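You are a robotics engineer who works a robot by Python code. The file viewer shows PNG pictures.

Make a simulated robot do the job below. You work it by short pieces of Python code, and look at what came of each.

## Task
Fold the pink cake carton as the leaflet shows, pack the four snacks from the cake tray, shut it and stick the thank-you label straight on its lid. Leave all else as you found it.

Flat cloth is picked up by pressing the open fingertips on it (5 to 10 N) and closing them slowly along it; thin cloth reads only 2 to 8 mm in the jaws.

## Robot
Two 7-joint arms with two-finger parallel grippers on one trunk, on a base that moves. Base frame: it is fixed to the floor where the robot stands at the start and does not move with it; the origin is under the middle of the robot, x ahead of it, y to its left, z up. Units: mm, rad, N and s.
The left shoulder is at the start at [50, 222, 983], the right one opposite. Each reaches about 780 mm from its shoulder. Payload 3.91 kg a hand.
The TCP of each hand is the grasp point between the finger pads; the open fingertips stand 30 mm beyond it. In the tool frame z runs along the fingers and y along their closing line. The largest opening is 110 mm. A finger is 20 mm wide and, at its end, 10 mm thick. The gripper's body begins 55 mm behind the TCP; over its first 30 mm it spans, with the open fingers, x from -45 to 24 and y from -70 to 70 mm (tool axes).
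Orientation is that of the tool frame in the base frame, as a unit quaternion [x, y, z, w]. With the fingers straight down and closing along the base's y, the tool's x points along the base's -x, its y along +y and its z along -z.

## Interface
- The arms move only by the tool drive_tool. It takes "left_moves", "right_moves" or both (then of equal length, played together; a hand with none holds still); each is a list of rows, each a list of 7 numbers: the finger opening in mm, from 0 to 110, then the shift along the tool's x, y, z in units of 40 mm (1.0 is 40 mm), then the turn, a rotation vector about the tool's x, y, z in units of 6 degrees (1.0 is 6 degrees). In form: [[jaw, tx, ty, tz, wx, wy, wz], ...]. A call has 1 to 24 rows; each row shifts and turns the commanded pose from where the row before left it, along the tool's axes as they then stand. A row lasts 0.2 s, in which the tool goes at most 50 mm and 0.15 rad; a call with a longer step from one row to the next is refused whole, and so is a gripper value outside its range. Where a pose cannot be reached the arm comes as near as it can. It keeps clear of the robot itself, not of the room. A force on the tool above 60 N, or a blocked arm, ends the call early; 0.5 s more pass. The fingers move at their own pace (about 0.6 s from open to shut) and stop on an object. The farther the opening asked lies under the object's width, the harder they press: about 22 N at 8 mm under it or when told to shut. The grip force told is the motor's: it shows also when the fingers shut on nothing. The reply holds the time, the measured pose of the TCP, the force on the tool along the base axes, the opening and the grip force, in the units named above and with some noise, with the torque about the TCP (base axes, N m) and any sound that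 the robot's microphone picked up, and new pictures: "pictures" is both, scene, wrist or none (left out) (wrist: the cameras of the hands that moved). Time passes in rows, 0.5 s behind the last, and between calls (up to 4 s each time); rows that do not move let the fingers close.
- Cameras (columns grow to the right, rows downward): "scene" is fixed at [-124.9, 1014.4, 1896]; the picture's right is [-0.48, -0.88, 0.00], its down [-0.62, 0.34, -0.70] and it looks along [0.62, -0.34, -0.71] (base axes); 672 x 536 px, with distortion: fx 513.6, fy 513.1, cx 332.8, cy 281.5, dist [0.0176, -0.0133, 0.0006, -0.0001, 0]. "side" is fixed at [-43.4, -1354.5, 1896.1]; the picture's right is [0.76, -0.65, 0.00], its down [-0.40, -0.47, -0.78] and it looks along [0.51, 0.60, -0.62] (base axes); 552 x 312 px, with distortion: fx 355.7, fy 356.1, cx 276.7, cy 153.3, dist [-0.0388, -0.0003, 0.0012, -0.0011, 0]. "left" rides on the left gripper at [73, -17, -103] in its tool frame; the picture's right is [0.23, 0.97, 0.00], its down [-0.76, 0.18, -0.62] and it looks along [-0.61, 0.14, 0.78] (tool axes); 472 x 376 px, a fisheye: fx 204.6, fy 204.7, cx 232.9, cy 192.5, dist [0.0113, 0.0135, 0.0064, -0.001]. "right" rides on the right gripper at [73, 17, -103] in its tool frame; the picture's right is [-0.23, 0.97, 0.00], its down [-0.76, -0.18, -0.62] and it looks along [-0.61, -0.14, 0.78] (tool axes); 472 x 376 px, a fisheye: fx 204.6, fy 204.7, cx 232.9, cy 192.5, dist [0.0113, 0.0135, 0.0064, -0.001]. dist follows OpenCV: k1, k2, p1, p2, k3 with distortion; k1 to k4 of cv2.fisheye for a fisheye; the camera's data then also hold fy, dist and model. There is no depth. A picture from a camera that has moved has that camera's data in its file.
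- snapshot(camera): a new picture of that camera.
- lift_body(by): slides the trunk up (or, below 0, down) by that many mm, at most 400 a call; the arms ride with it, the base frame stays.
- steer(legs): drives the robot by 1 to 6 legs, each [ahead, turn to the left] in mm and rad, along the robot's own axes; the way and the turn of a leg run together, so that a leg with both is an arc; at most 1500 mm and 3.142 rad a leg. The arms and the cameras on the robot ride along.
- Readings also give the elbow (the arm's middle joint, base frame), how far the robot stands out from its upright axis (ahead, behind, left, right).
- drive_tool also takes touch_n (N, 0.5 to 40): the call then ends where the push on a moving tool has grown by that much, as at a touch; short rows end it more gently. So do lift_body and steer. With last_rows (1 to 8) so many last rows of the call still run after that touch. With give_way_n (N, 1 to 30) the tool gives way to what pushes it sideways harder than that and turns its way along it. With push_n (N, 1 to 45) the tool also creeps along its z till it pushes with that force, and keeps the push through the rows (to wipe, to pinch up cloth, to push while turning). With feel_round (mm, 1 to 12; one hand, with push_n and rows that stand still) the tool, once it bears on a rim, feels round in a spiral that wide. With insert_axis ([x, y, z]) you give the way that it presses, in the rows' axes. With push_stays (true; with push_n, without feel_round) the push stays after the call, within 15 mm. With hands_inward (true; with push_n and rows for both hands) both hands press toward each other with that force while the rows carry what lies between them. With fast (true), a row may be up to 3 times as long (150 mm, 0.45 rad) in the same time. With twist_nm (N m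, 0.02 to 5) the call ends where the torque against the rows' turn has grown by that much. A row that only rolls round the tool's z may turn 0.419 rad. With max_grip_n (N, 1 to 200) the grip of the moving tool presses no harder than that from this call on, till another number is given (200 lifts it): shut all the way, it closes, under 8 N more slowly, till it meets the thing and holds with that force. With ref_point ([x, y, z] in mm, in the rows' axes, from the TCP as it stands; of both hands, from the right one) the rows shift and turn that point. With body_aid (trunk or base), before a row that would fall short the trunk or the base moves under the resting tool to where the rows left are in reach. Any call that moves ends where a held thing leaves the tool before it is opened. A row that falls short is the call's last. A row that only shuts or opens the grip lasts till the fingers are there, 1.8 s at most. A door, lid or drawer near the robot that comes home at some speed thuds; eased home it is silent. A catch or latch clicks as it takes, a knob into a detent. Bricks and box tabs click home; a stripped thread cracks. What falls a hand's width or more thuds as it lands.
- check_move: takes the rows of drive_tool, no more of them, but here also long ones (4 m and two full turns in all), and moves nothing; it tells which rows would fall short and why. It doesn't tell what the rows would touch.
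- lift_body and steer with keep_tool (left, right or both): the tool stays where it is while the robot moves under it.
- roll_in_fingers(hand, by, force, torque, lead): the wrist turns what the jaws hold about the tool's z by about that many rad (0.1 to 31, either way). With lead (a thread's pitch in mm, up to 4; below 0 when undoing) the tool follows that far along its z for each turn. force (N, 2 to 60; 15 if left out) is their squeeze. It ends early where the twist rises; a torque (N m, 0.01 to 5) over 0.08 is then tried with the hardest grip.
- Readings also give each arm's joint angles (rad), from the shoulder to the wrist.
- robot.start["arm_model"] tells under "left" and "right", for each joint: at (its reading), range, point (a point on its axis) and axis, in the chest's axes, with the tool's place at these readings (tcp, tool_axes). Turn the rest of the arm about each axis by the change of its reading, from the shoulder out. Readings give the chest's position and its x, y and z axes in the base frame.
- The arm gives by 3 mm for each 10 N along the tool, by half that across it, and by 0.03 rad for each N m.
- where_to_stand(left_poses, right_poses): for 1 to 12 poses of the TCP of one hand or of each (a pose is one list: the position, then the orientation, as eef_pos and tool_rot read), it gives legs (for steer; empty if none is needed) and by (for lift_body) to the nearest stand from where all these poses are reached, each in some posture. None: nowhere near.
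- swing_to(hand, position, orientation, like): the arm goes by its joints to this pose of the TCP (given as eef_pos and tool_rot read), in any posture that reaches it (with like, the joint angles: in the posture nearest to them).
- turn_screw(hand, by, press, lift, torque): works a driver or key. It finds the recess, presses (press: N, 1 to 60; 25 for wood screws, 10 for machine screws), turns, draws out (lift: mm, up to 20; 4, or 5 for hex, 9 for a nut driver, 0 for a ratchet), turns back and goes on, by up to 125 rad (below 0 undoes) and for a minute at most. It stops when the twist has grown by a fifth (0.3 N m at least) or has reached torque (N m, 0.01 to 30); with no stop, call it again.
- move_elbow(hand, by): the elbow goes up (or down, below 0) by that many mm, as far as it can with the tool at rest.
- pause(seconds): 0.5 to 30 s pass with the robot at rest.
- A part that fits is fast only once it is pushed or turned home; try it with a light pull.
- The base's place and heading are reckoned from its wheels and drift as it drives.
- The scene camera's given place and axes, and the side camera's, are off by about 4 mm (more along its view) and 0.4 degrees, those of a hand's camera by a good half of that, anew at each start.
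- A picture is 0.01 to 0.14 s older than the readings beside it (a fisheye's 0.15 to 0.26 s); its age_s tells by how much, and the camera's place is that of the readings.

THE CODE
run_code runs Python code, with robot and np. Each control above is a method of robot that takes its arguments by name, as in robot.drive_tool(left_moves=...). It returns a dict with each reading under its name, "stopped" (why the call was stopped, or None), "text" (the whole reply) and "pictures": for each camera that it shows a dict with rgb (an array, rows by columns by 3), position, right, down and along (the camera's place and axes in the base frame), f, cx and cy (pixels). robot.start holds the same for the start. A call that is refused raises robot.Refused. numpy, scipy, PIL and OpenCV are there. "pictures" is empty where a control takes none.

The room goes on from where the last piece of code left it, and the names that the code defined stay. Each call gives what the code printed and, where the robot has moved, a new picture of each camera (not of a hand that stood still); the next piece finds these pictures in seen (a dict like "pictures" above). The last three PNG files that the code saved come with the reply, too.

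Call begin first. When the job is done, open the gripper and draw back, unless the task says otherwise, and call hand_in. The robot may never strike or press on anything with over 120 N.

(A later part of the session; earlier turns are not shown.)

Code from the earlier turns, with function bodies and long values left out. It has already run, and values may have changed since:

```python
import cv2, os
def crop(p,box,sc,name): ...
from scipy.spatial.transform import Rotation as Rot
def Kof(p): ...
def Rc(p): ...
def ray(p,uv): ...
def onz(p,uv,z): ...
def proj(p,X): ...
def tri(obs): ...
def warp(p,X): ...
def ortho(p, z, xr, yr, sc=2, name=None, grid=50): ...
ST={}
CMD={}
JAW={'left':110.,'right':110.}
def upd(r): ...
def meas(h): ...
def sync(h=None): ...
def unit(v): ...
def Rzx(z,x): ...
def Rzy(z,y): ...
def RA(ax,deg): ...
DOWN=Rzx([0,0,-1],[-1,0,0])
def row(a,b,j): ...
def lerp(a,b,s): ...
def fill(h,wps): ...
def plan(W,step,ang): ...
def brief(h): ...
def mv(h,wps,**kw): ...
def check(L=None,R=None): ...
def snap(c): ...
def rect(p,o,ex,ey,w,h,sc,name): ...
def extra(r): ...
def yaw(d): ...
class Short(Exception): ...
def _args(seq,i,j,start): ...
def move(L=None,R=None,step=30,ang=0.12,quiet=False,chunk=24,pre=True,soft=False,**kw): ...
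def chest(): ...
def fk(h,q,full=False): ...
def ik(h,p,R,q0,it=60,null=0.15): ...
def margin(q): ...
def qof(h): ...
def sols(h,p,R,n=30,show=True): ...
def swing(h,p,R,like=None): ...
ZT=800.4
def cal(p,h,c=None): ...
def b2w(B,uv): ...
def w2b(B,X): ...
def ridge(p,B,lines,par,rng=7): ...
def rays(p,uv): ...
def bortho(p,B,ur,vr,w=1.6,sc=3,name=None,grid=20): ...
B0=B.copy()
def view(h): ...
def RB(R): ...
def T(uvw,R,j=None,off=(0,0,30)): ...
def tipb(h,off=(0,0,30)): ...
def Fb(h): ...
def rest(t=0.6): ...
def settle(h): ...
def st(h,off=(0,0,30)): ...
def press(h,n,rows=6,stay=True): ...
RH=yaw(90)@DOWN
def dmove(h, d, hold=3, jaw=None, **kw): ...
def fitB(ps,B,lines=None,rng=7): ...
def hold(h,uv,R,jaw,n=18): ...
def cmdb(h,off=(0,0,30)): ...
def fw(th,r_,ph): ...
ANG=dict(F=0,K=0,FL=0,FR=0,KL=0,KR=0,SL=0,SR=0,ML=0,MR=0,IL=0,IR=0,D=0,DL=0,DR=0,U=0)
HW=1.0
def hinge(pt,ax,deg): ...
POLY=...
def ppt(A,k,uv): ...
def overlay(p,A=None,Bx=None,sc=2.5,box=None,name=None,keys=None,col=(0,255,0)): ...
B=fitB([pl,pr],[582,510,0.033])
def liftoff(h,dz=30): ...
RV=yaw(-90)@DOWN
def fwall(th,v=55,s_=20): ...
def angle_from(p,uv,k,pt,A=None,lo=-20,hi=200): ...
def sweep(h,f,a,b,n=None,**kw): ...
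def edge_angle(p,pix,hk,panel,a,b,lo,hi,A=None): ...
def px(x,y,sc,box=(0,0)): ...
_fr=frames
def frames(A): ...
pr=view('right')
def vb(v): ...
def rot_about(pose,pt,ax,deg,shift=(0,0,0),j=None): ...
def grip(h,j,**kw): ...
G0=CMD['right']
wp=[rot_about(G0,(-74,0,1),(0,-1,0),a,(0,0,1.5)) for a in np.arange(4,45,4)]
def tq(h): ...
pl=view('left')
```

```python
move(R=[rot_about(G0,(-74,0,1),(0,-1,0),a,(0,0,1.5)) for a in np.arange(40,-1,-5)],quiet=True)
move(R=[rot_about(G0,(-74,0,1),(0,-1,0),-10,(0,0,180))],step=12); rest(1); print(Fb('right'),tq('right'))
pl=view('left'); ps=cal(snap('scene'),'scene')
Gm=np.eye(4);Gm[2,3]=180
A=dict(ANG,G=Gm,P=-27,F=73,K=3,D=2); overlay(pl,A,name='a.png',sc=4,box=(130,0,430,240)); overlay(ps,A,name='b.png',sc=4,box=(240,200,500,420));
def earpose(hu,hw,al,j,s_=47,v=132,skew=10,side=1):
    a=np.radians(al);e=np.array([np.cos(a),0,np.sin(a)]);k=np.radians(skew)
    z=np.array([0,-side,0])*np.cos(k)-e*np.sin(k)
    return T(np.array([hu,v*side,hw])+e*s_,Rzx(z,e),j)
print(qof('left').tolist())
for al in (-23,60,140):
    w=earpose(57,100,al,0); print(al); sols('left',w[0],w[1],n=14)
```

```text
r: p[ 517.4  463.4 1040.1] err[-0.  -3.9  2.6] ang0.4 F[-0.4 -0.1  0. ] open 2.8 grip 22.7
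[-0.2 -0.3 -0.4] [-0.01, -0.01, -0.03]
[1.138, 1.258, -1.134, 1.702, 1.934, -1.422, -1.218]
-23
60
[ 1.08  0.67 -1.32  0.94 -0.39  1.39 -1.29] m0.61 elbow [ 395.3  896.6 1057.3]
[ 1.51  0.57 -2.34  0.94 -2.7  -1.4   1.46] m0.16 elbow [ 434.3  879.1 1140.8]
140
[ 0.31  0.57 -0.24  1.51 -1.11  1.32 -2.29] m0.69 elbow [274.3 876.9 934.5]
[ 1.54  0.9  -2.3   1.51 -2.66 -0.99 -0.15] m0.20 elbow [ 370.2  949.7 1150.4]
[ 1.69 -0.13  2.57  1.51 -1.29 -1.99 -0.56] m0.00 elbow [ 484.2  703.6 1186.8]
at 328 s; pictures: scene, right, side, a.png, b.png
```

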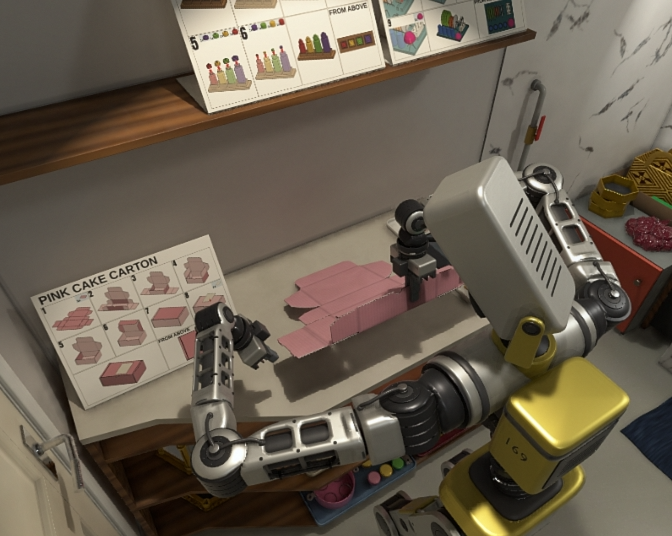

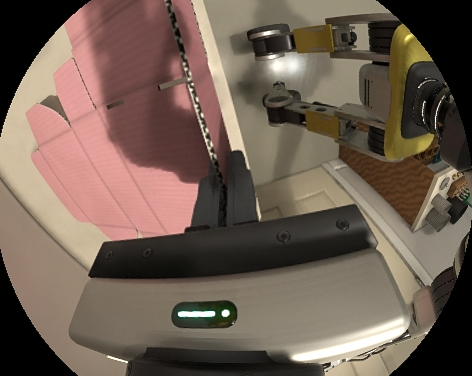

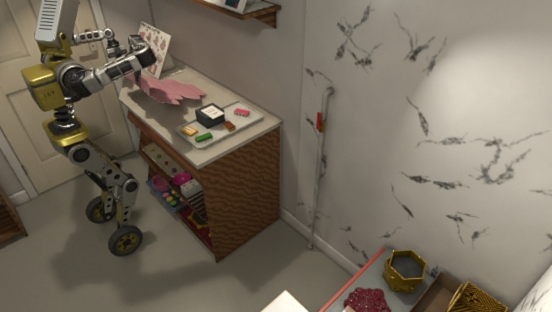

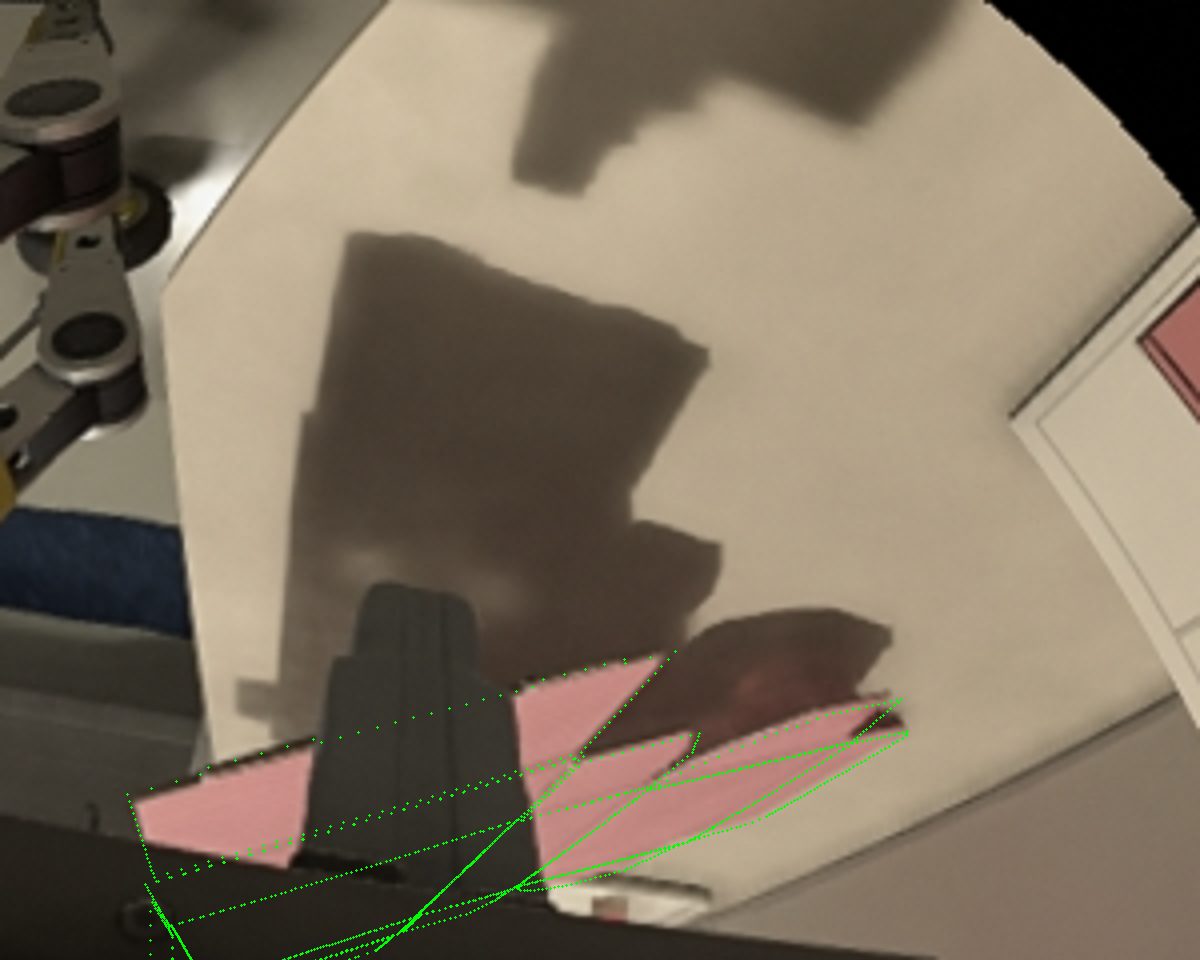

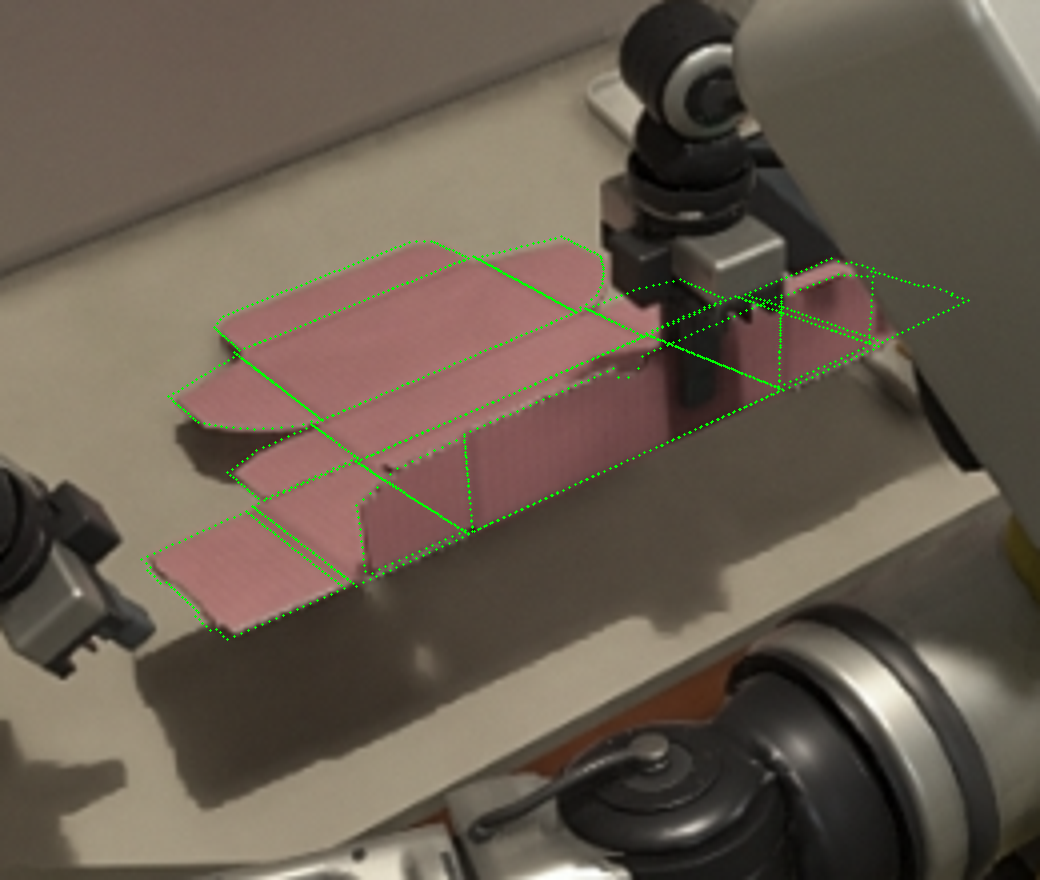

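```python
move(R=[rot_about(G0,(-74,0,1),(0,-1,0),-10,(-45,0,180))],step=10)
c=CMD['right']
r=upd(robot.lift_body(by=-80,keep_tool='both')); print(extra(r)); rest(); sync(); print(CMD['right'][0]-c[0],ST['chest position'],qof('right').tolist())
Gm[0,3]=-45
for hu,hw,al,v in ((12,113,-24,230),(12,113,-24,132),(50,60,30,132),(70,30,135,132)):
    w=earpose(hu,hw,al,0,v=v); q,e=ik('left',w[0],w[1],[1.08,0.67,-1.32,0.94,-0.39,1.39,-1.0],80,0.2); print(al,np.array2string(q,precision=2),round(e,3),fk('left',q,True)[2][[3,5]].tolist())
```

```text
r: p[ 473.8  463.6 1038.1] err[ 1.3 -2.3  0.6] ang0.4 F[ 0.4  0.4 -0.7] open 2.8 grip 22.4
[]
[ 1.3 -2.4  0.4] [150.6, 490.7, 1094.5] [2.019, 0.435, -1.618, 1.885, 2.182, -1.595, -0.098]
-24 [ 1.07  0.68 -1.32  0.61 -0.19  1.85  0.06] 0.0 [[393.75361543524, 899.6980098053541, 982.2777088268236], [656.7518424398097, 958.3072216225241, 878.7657428286188]]
-24 [ 1.01  0.67 -1.28  0.95 -0.22  1.52  0.11] 0.0 [[388.46664421681385, 897.7609408984464, 970.1813516567267], [659.6885385429298, 860.3507898844457, 878.7653720165981]]
30 [ 1.12  0.56 -1.31  0.74 -0.36  1.56 -0.79] 0.0 [[416.88291229599133, 871.6695265665007, 984.6274048628311], [693.5576185317661, 861.3740993014133, 903.0009109561231]]
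135 [ 0.43  0.66 -0.41  1.45 -0.98  1.24 -2.24] 0.0 [[293.8725653363922, 898.3502502428307, 884.0792766538491], [579.6095266974227, 857.9643043348044, 890.5223669830427]]
at 331 s; pictures: scene, right, side
```

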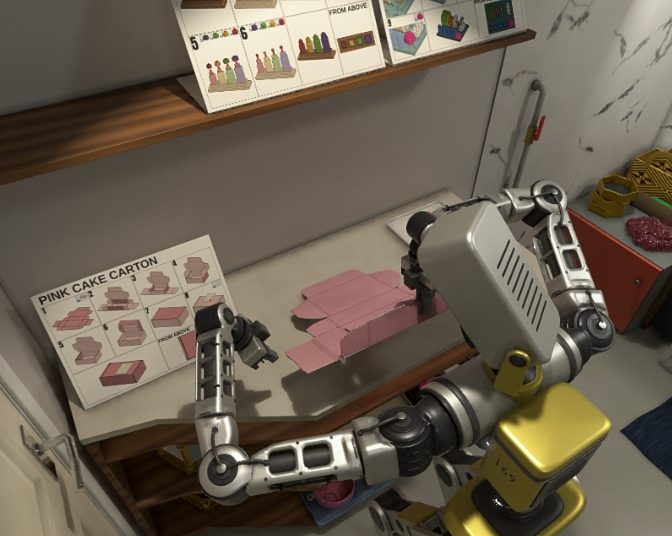

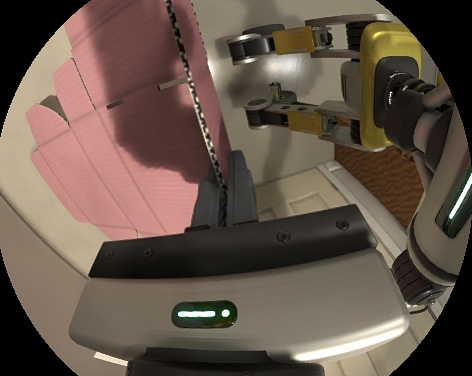

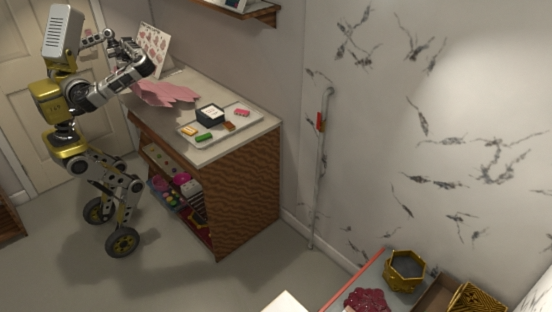

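```python
from matplotlib.path import Path as MPath
```

```text
Traceback (most recent call last):
  File "code41", line 2, in <module>
    from matplotlib.path import Path as MPath
ModuleNotFoundError: No module named 'matplotlib'
at 331 s; pictures: none, as the robot has not moved
```

```python
def samp(poly,d=4):
    P_=np.array(poly,float);lo=P_.min(0);hi=P_.max(0);out=[]
    for a in np.arange(lo[0],hi[0],d):
        for b in np.arange(lo[1],hi[1],d):
            if cv2.pointPolygonTest(P_.astype(np.float32),(float(a),float(b)),False)>0: out.append((a,b))
    for a,b in zip(P_,np.roll(P_,-1,0)):
        n=max(2,int(np.linalg.norm(b-a)/2));out+=list(a+np.linspace(0,1,n)[:,None]*(b-a))
    return np.array(out)
SAMP={k:samp(v) for k,v in POLY.items()}
def quadpts(o,a,b,d=8):
    o,a,b=map(lambda x:np.array(x,float),(o,a,b));return (o+np.linspace(0,1,int(np.linalg.norm(a)/d)+2)[:,None,None]*a+np.linspace(0,1,int(np.linalg.norm(b)/d)+2)[None,:,None]*b).reshape(-1,3)
ENV={'leaflet':np.vstack([quadpts([756,814,800],[-21,420,0],[150,8,268]),quadpts([756,814,800],[260,12,0],[150,8,268])]),
     'disp':np.vstack([quadpts([695,65,880],[130,5,0],[-5,130,0]),quadpts([690,195,800],[130,5,0],[0,0,80]),quadpts([695,65,800],[-5,130,0],[0,0,80])]),
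     'tray':quadpts([565,200,815],[440,20,0],[10,-240,0])}
def boxd(Q,lo,hi):
    d=np.maximum(np.array(lo)-Q,Q-np.array(hi));return np.linalg.norm(np.maximum(d,0),axis=1)+np.minimum(d.max(1),0)
def segd(Q,a,b):
    a=np.array(a,float);b=np.array(b,float);t=np.clip((Q-a)@(b-a)/((b-a)@(b-a)),0,1);return np.linalg.norm(Q-a-t[:,None]*(b-a),axis=1)
def hboxes(j):
    return {'f+':[((-10,j/2,0),(10,j/2+10,30)),((-10,j/2,-55),(10,j/2+14,0))],'f-':[((-10,-j/2-10,0),(10,-j/2,30)),((-10,-j/2-14,-55),(10,-j/2,0))],
      'body':[((-24,-56,-107),(24,56,-55)),((-45,-16,-105),(-24,16,-60)),((-14,-j/2-15,-64),(14,j/2+15,-50))]}
def hdist(h,pose,j,X):
    Q=(X-pose[0])@pose[1];s_=-1 if h=='left' else 1
    D={k:min(boxd(Q,*b).min() for b in v) for k,v in hboxes(j).items()}
    D['cam']=min((np.linalg.norm(Q-[81.5,19*s_,-114],axis=1)-26).min(),(segd(Q,(25,0,-128),(81,19*s_,-118))-8).min())
    D['wrist']=min((segd(Q,(0,0,-135),(0,0,-180))-37).min(),(np.linalg.norm(Q-[0,0,-190],axis=1)-55).min())
    return D
_sp=np.random.default_rng(1).normal(size=(150,3));_sp/=np.linalg.norm(_sp,axis=1)[:,None]
def hpts(h,pose,j):
    s_=-1 if h=='left' else 1;D={}
    for k,v in hboxes(j).items():
        L_=[]
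        for lo,hi in v:
            g=np.stack(np.meshgrid(*[np.linspace(lo[i],hi[i],max(2,int((hi[i]-lo[i])/8)+1)) for i in range(3)]),-1).reshape(-1,3);L_.append(g)
        D[k]=np.vstack(L_)
    D['cam']=_sp*26+[81.5,19*s_,-114];D['wrist']=np.vstack([_sp*37+[0,0,-140],_sp*55+[0,0,-190]])
    return {k:v@pose[1].T+pose[0] for k,v in D.items()}
def ontable(X):
    b=w2b(B0,X);return (b[:,0]>-166)&((b[:,0]+164)>(b[:,1]-240)*0.62-3)
def clear(h,poses,A=None,thr=12,other=None,dense=True,skip=()):
    As=A if isinstance(A,list) else None
    P_=fill(h,poses);worst={}
    seq=[]
    prev=CMD[h]+(JAW[h],) if dense else None
    for i,b in enumerate(P_):
        Ai=As[i] if As else (A or ANG)
        if dense and prev is not None and not As:
            n=int(max(np.linalg.norm(b[0]-prev[0])/10,Rot.from_matrix(prev[1].T@b[1]).magnitude()/0.08))+1
            seq+=[(i,lerp(prev,b,k/n),b[2],Ai) for k in range(1,n+1)]
        else: seq.append((i,b,b[2],Ai))
        prev=b
    last=None
    for i,pose,j,Ai in seq:
        if Ai is not last:
            Fm=frames(Ai);OBS={k:b2w(B,np.c_[v,np.full(len(v),HW)]@Fm[k][:3,:3].T+Fm[k][:3,3]) for k,v in SAMP.items() if k not in skip};OBS.update(ENV);last=Ai
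            if other is not None:
                o='left' if h=='right' else 'right';po=CMD[o] if other is True else other
                OBS['hand']=np.vstack(list(hpts(o,po,JAW[o] if other is True or po[2] is None else po[2]).values()))
        for k,X in OBS.items():
            X=X[np.linalg.norm(X-(pose[0]-pose[1][:,2]*100),axis=1)<200]
            if len(X):
                for part,d in hdist(h,pose,j,X).items():
                    if d<thr and d<worst.get((part,k),(1e9,))[0]: worst[(part,k)]=(round(d,1),i)
        for part,X in hpts(h,pose,j).items():
            m=ontable(X)
            if m.any():
                d=X[m,2].min()-ZT
                if d<thr and d<worst.get((part,'table'),(1e9,))[0]: worst[(part,'table')]=(round(d,1),i)
    print(h,'clear:',' | '.join(f'{a}-{b} {d} @{i}' for (a,b),(d,i) in worst.items()) or 'ok')
A=dict(ANG,G=Gm,P=-27,F=73,K=3,D=2)
print(ppt(A,'K',[(74,0),(147,0)]))
pre=earpose(12,113,-24,40,v=215)
clear('left',[pre,earpose(12,113,-24,40,v=132)],A,dense=False,thr=30)
Rs=Rzx([0.75,-0.3,-0.55],[0.3,0,1])
for Rt in (Rs,):
    q,e=ik('left',np.array([600,880,1060.]),Rt,[1.0,0.9,-1.2,1.4,-0.3,0.8,-1.0],80,0.2);print(np.array2string(q,precision=2),e,fk('left',q,True)[2][[3,5]])
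print(qof('left').tolist())
```

```text
[[ 12.9   0.  113.8]
 [ 79.6   0.   84.1]]
left clear: cam-leaflet 26.1 @0 | body-table 23.4 @0 | cam-table 7.9 @1 | wrist-table 23.7 @1 | f+-K 27.7 @1 | f--K 29.2 @1 | f+-KL 18.9 @1 | f--KL 21.1 @1 | body-IL 21.6 @1
[ 1.41  1.59 -1.16  1.98 -1.42  0.82  0.06] 1.2484147366742571e-15 [[ 183.6 1013.7 1100.5]
 [ 454.2  938.3 1166.9]]
[1.292, 1.244, -1.068, 1.693, 1.99, -1.6, -1.115]
at 331 s; pictures: none, as the robot has not moved
```

```python
def earpose(hu,hw,al,j,s_=47,v=132,skew=10,side=1,fold=0):
    a=np.radians(al);e=np.array([np.cos(a),0,np.sin(a)]);k=np.radians(skew)
    z=np.array([0,-side,0])*np.cos(k)-e*np.sin(k);Rf=RA(e*side,fold)
    return T(np.array([hu,110*side,hw])+Rf@np.array([0,(v-110)*side,0])+e*s_,Rf@Rzx(z,e),j)
move(L=[([560,900,1080],None)])
Rs=Rzx([0.7,-0.45,-0.55],[0.3,0,-1])
move(L=[([600,880,1080],Rs)]); print(qof('left').tolist())
Rs2=Rzx([0.55,-0.7,-0.4],[0.5,0,-0.5])
q,e=ik('left',np.array([590,860,1070.]),Rs2,[1.3,1.2,-1.2,1.6,-0.9,1.0,1.0],80,0.2);print(np.array2string(q,precision=2),e,fk('left',q,True)[2][[3,5]])
qa=qof('left')
for s_ in np.linspace(0,1,6):
    P_,R_=fk('left',qa+(q-qa)*s_);print(P_,P_+R_@[81,-19,-114])
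```

```text
l: p[ 559.1  901.9 1082. ] err[-0.9  1.9  2. ] ang0.1 F[ 0.1 -0.6 -0.3] open 0.1 grip 17.4
l: p[ 597.8  881.3 1080.5] err[-2.2  1.3  0.5] ang0.4 F[ 1.2 -0.2 -0.3] open 0.1 grip 17.4
[1.23, 1.553, -0.92, 1.84, 1.997, -0.942, -0.623]
[ 1.21  1.54 -1.03  1.73 -0.67  0.97  1.28] 1.5170215023024567e-15 [[ 199.8 1013.5 1094.5]
 [ 483.   996.3 1147.9]]
[ 598.8  881.6 1080.5] [ 480.2  957.8 1074.1]
[ 651.5  951.2 1126.9] [ 522.5  982.3 1078.9]
[ 661.7  964.  1193.2] [ 560.1  996.9 1100.9]
[ 646.   918.7 1219.4] [ 579.5  988.7 1116.6]
[ 620.9  864.  1171.7] [ 575.8  975.7 1098.1]
[ 590.  860. 1070.] [ 548.1  994.  1056. ]
at 335 s; pictures: scene, left, side
```

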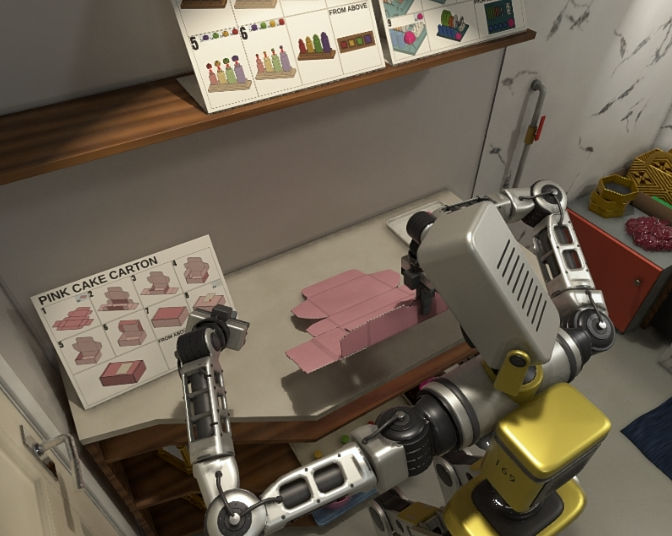

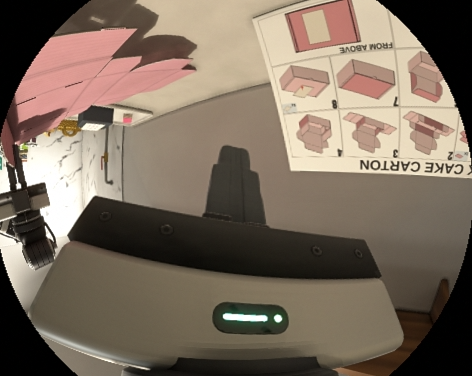

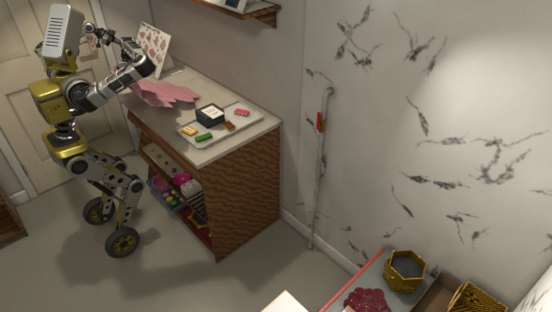

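```python
swing('left',[590,860,1070.],Rs2,q)
pre=earpose(12,113,-24,40,v=205,fold=8)
up=(pre[0]+[0,25,70],pre[1],40)
clear('left',[up,pre],A,thr=25); check(L=[up,pre,earpose(12,113,-24,40,fold=8)])
```

```text
left [ 1.18  1.54 -0.99  1.73 -0.67  0.97  1.29] 0.0
[] l: p[ 590.2  859.9 1069.7] err[ 0.2 -0.1 -0.3] ang0.2 F[ 0.  -0.1  0. ] open 0.1 grip 17.2 [1.213, 1.532, -1.026, 1.719, -0.668, 0.974, 1.283]
left clear: ok
every row is in reach
at 339 s; pictures: scene, left, side
```

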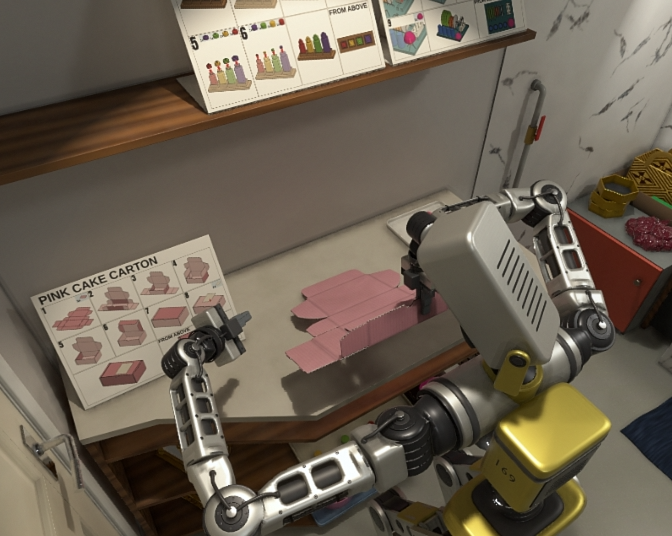

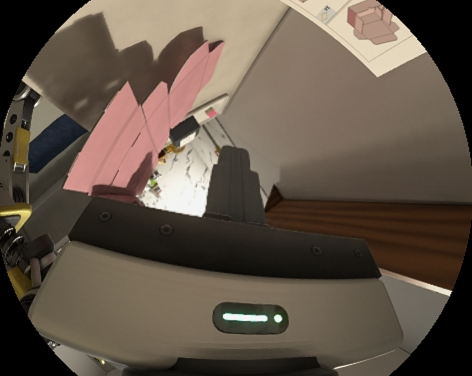

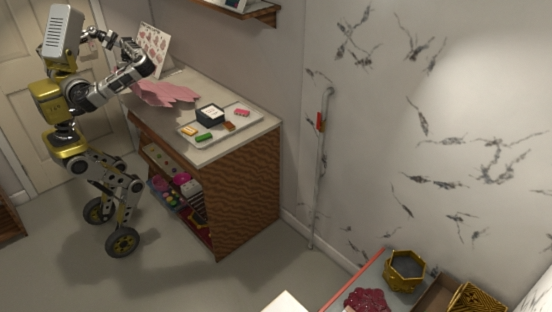

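```python
move(L=[up]); rest(); sync('left'); move(L=[pre],step=15)
pl=view('left'); ps=cal(snap('scene'),'scene'); pr=view('right')
overlay(pl,A,name='a.png',sc=4,box=(100,20,400,240)); overlay(ps,A,name='b.png',sc=4,box=(180,220,460,420));overlay(pr,A,name='c.png',sc=3,box=(0,0,300,260));
```

```text
l: p[640.2 768.2 978.6] err[ 0.1 -1.2  0.6] ang0.4 F[-0.6  0.7  0.2] open 39.9 grip 0.0
l: p[639.  745.3 907.8] err[-1.1  0.9 -0.2] ang0.4 F[ 1.1  0.1 -0.2] open 39.9 grip 0.0
at 345 s; pictures: scene, left, side, a.png, b.png, c.png
```

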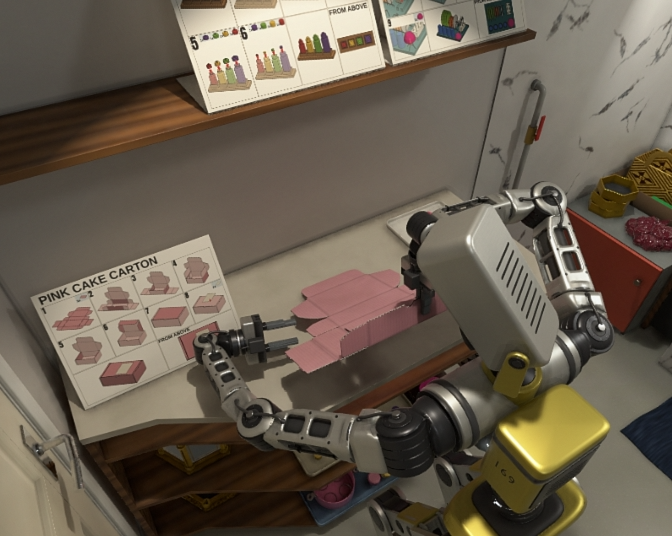

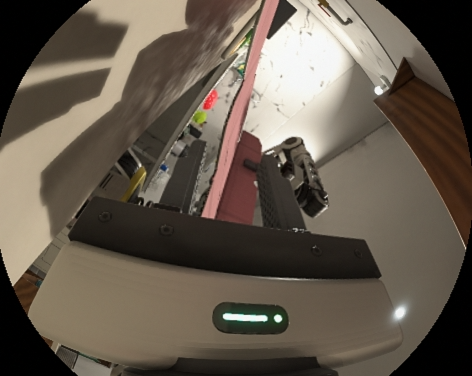

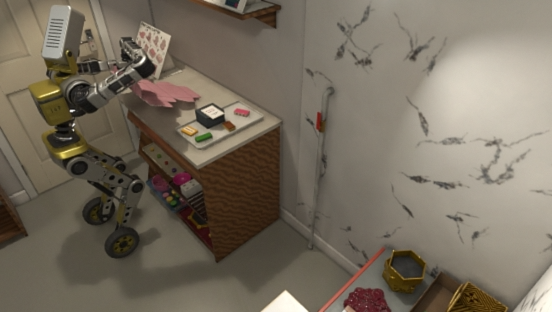

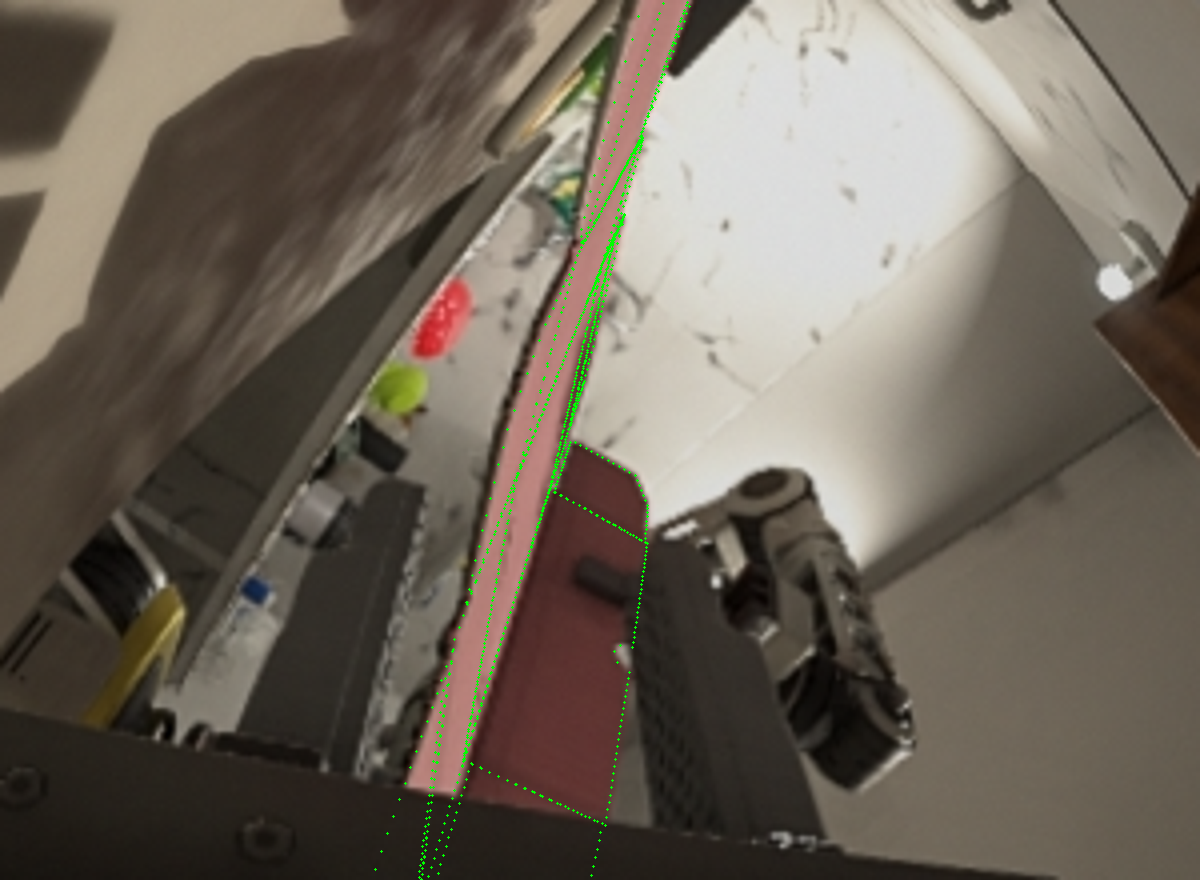

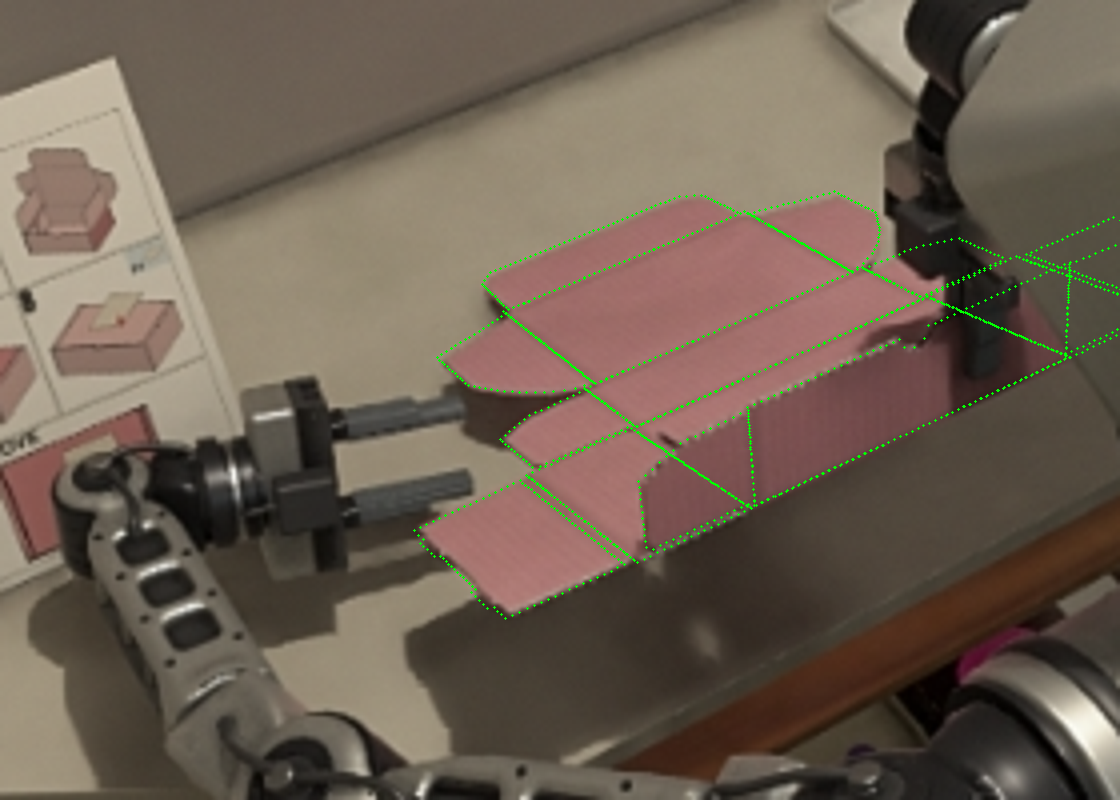

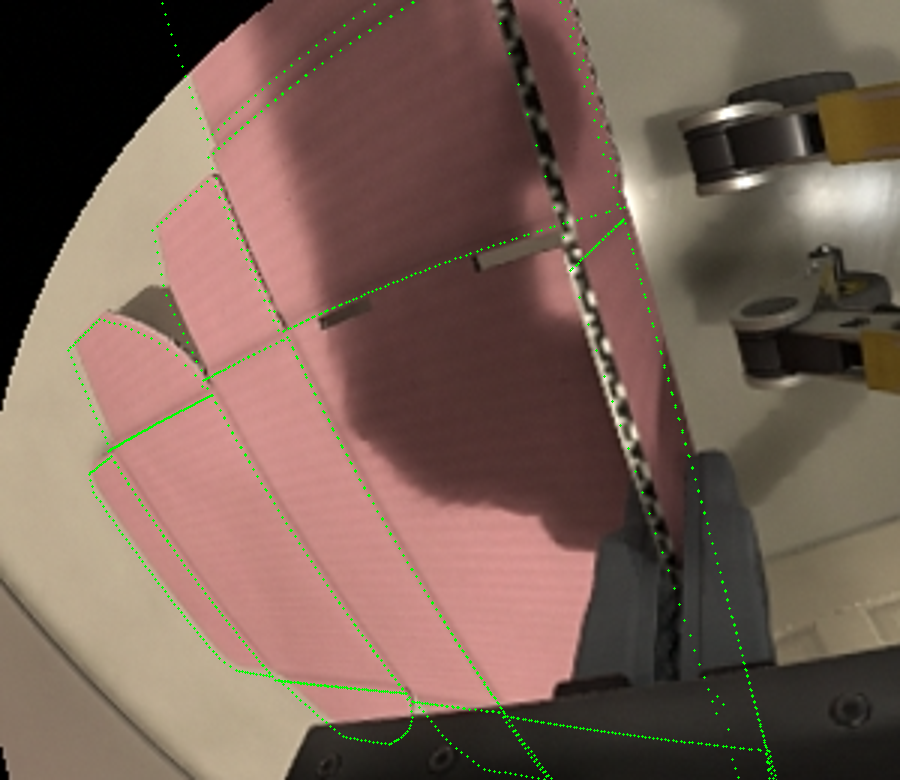

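```python
move(L=[earpose(12,111,-24,40,fold=8)],step=10); grip('left',0)
def state(fu,fw_,P_,F_,K_):
    G=np.eye(4);G[0,3]=fu+74;G[2,3]=fw_
    return dict(ANG,G=G,P=P_,F=F_,K=K_,D=0)
def hk(fu,fw_,P_): return fu+148*np.cos(np.radians(P_)),1+fw_+148*np.sin(np.radians(P_))
Lw=[];Rw=[];As=[]
for s_ in np.linspace(0,1,15)[1:]:
    fu=-119+45*s_;fw_=180*(1-s_)+1.5*s_;P_=-27+49*s_;K_=3+14*s_;F_=73+9*s_
    hu,hw=hk(fu,fw_,P_);hw-=2.5*(1-s_)
    Lw.append(earpose(hu,hw,P_+K_,0,fold=8));Rw.append(rot_about(G0,(-74,0,1),(0,-1,0),P_+90-F_,(fu+74,0,fw_)));As.append(state(fu,fw_,P_,F_,K_))
clear('left',Lw,As,thr=20,skip=('KL',));clear('right',Rw,As,thr=20,skip=('F',));check(L=Lw,R=Rw)
print(Rw[0][0]-CMD['right'][0],Rw[1][0]-Rw[0][0])
```

```text
l: p[638.6 673.3 895.4] err[ 0.5  1.3 -1.3] ang0.5 F[ 0.  -1.2 -1.1] open 39.9 grip 0.1
l tip [ 56.6 133.3  94.2] F [-0.8  0.5  0.5] open 2.4 grip 22.1
left clear: f+-K 20.0 @0
right clear: ok
every row is in reach
[ -0.9   2.4 -12.7] [  0.4   0.  -12.5]
at 348 s; pictures: scene, left, side
```

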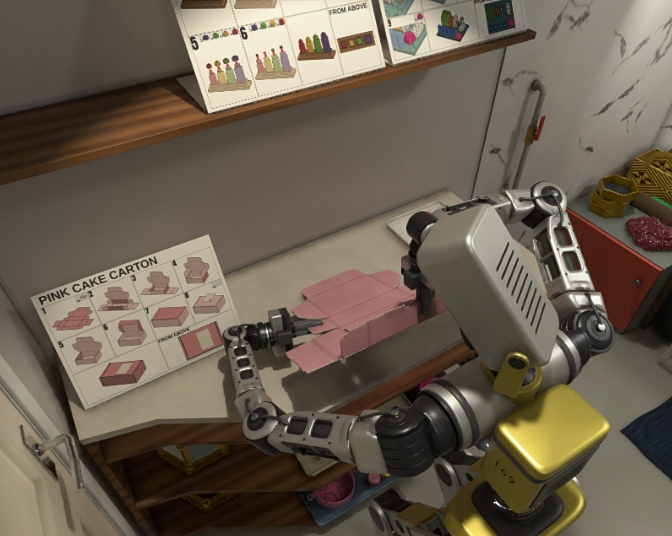

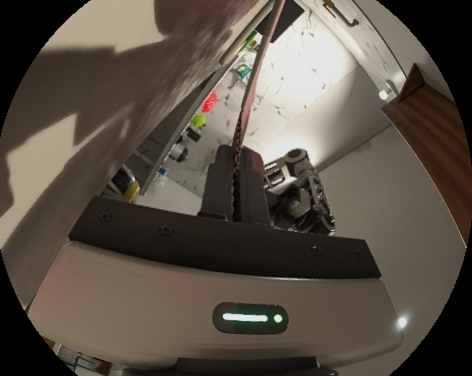

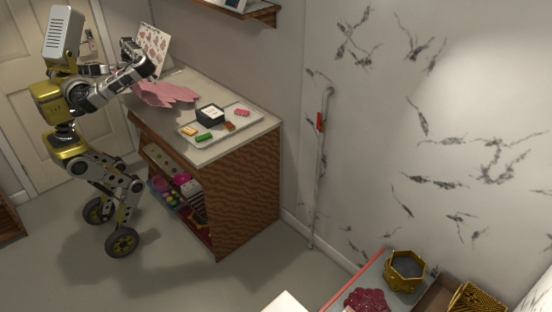

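```python
Rw=[(w[0]+[1.3,-2.4,0.2],w[1]) for w in Rw]
move(L=Lw[:5],R=Rw[:5],step=8); move(L=Lw[5:10],R=Rw[5:10],step=8); move(L=Lw[10:],R=Rw[10:],step=8); rest(1); st('left'); st('right')
ps=cal(snap('scene'),'scene'); pr=view('right')
overlay(ps,As[-1],name='b.png',sc=4,box=(200,170,480,420));overlay(pr,As[-1],name='c.png',sc=3,box=(0,0,300,260));
```

```text
l: p[671.3 674.6 895.5] err[ 0.4  1.6 -1.9] ang0.4 F[2.5 1.2 0.9] open 2.5 grip 22.0
r: p[475.5 463.9 972.8] err[-0.2  0.3 -1.9] ang0.2 F[-2.7 -1.  -0.2] open 2.8 grip 21.6
l: p[683.  675.6 900. ] err[1.7 2.3 0.8] ang0.6 F[ 2.5  0.5 -0.3] open 2.5 grip 21.9
r: p[477.4 464.2 907.4] err[-0.5  0.6 -0.7] ang0.5 F[-3.1 -0.7 -1. ] open 2.8 grip 22.0
l: p[674.5 676.6 895.2] err[-0.2  3.5 -1.6] ang0.6 F[3.8 2.6 2.7] open 2.5 grip 21.9
r: p[479.4 463.4 852.1] err[-1.  -0.3 -0.4] ang0.5 F[-3.9 -2.2 -1.7] open 2.8 grip 22.4
l tip [ 97.8 135.2  88.3] F [2.7 2.5 1.6] open 2.5 grip 22.3
r tip [-87.5 -42.6  25.6] F [-3.8 -3.1 -2.3] open 2.8 grip 21.7
at 356 s; pictures: scene, right, left, side, b.png, c.png
```

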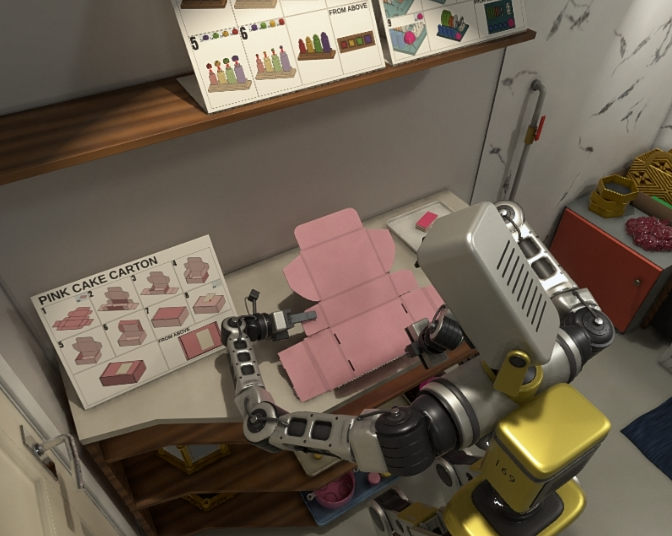

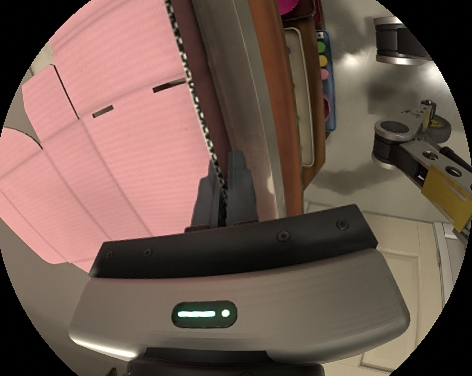

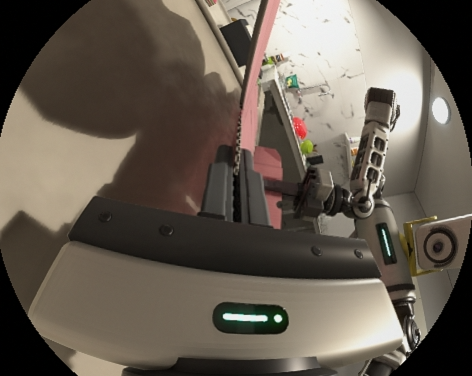

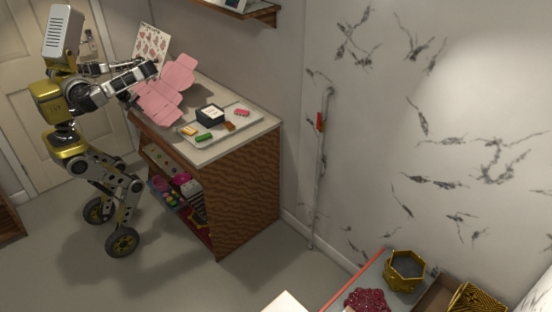

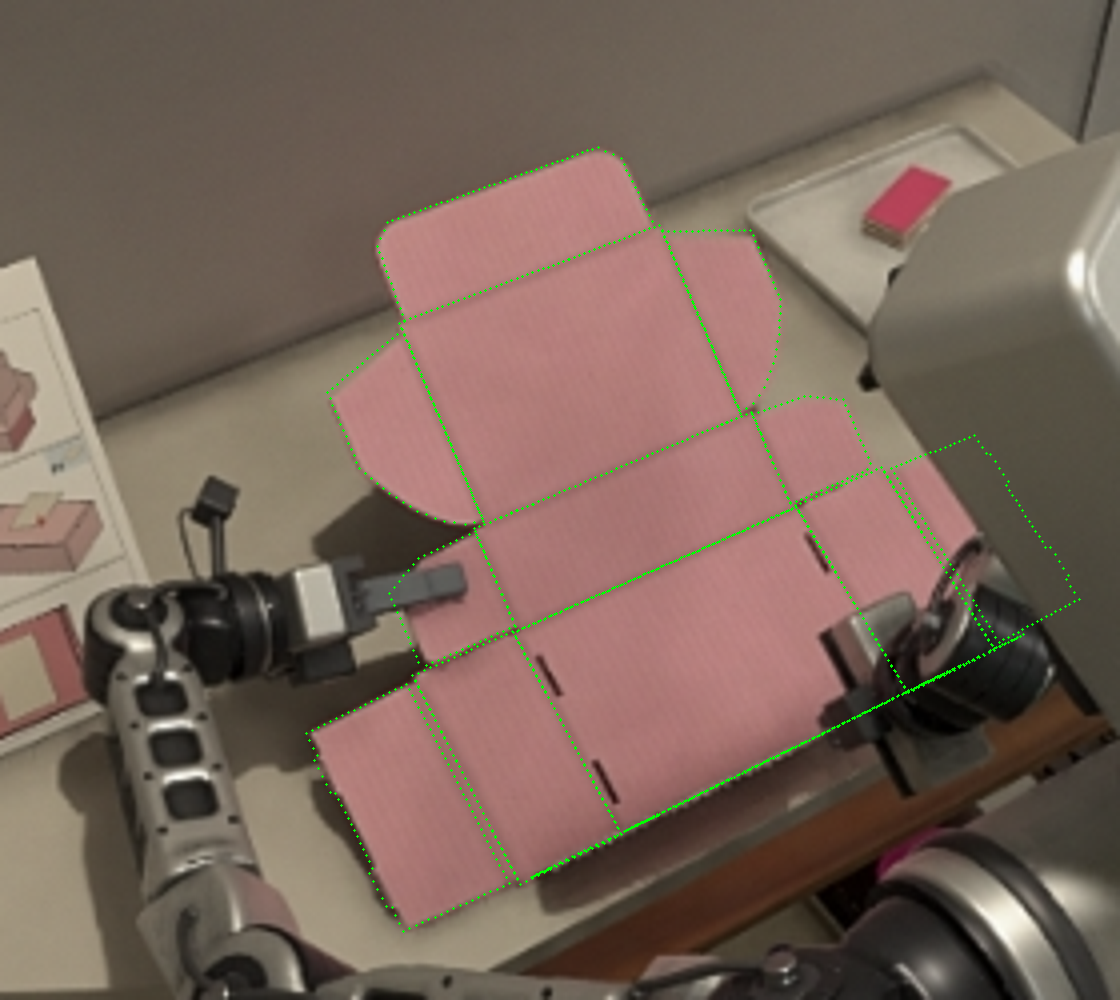

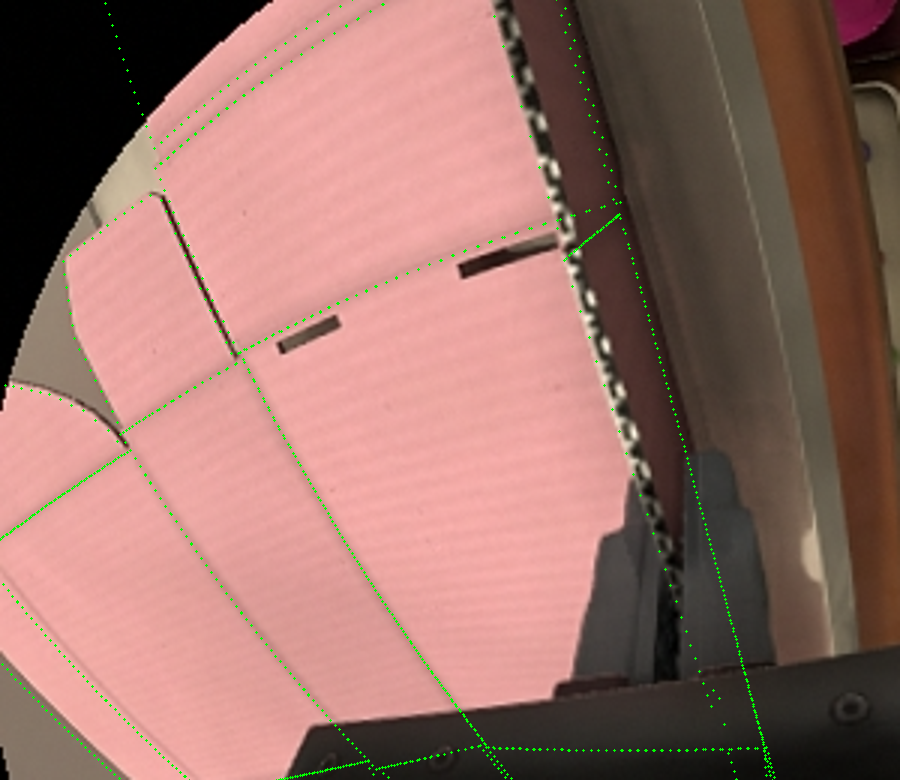

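```python
grip('right',30)
def back(h,d): p,R=CMD[h]; return (p-R[:,2]*d,R)
move(R=[back('right',70)],step=15)
RVr=yaw(90)@DOWN
wr=[T([-90,-160,170],RA([0,1,0],-10)@RVr,30),T([-40,-260,170],RA([1,0,0],35)@RVr,110)]
clear('right',wr,As[-1],thr=25); move(R=wr)
def kpath(K_):
    P_=float(np.interp(K_,[17,60,100,130],[22,16,10,10]));hu,hw=hk(-74,0,P_)
    return earpose(hu,hw,P_+K_,0,fold=float(np.interp(K_,[17,80],[8,0]))),state(-74,0,P_,75,K_)
Ks=np.arange(20,126,5)
clear('left',[kpath(k)[0] for k in Ks],[kpath(k)[1] for k in Ks],thr=15,skip=('KL',));clear('right',[CMD['right']]*len(Ks),[kpath(k)[1] for k in Ks],thr=25);check(L=[kpath(k)[0] for k in Ks])
move(L=[kpath(k)[0] for k in np.arange(20,71,5)]); rest(1); st('left'); print(tq('left'))
ps=cal(snap('scene'),'scene'); pr=view('right')
overlay(ps,kpath(70)[1],name='b.png',sc=4,box=(200,170,480,420));overlay(pr,kpath(70)[1],name='c.png',sc=3,box=(50,0,450,260));
```

```text
r tip [-86.  -42.2  27.7] F [ 0.2 -0.2 -0.7] open 29.6 grip 0.0
r: p[444.1 464.2 914.9] err[-1.3  1.5  1.8] ang0.2 F[-0.3  0.   0.5] open 29.8 grip 0.0
right clear: ok
r: p[548.6 229.9 996.6] err[-0.  -1.   1.6] ang0.3 F[0.9 1.4 0.1] open 110.2 grip 0.0
left clear: body-IL 0.7 @21 | body-table 14.1 @21
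right clear: ok
every row is in reach
l: p[649.3 674.  890.9] err[0.7 1.2 0.4] ang0.8 F[0.4 0.5 1.1] open 2.5 grip 22.2
l tip [ 73.7 133.1  85.5] F [-0.3  0.4  1.1] open 2.5 grip 22.0
[-0.092, 0.263, -0.05]
at 365 s; pictures: scene, right, left, side, b.png, c.png
```

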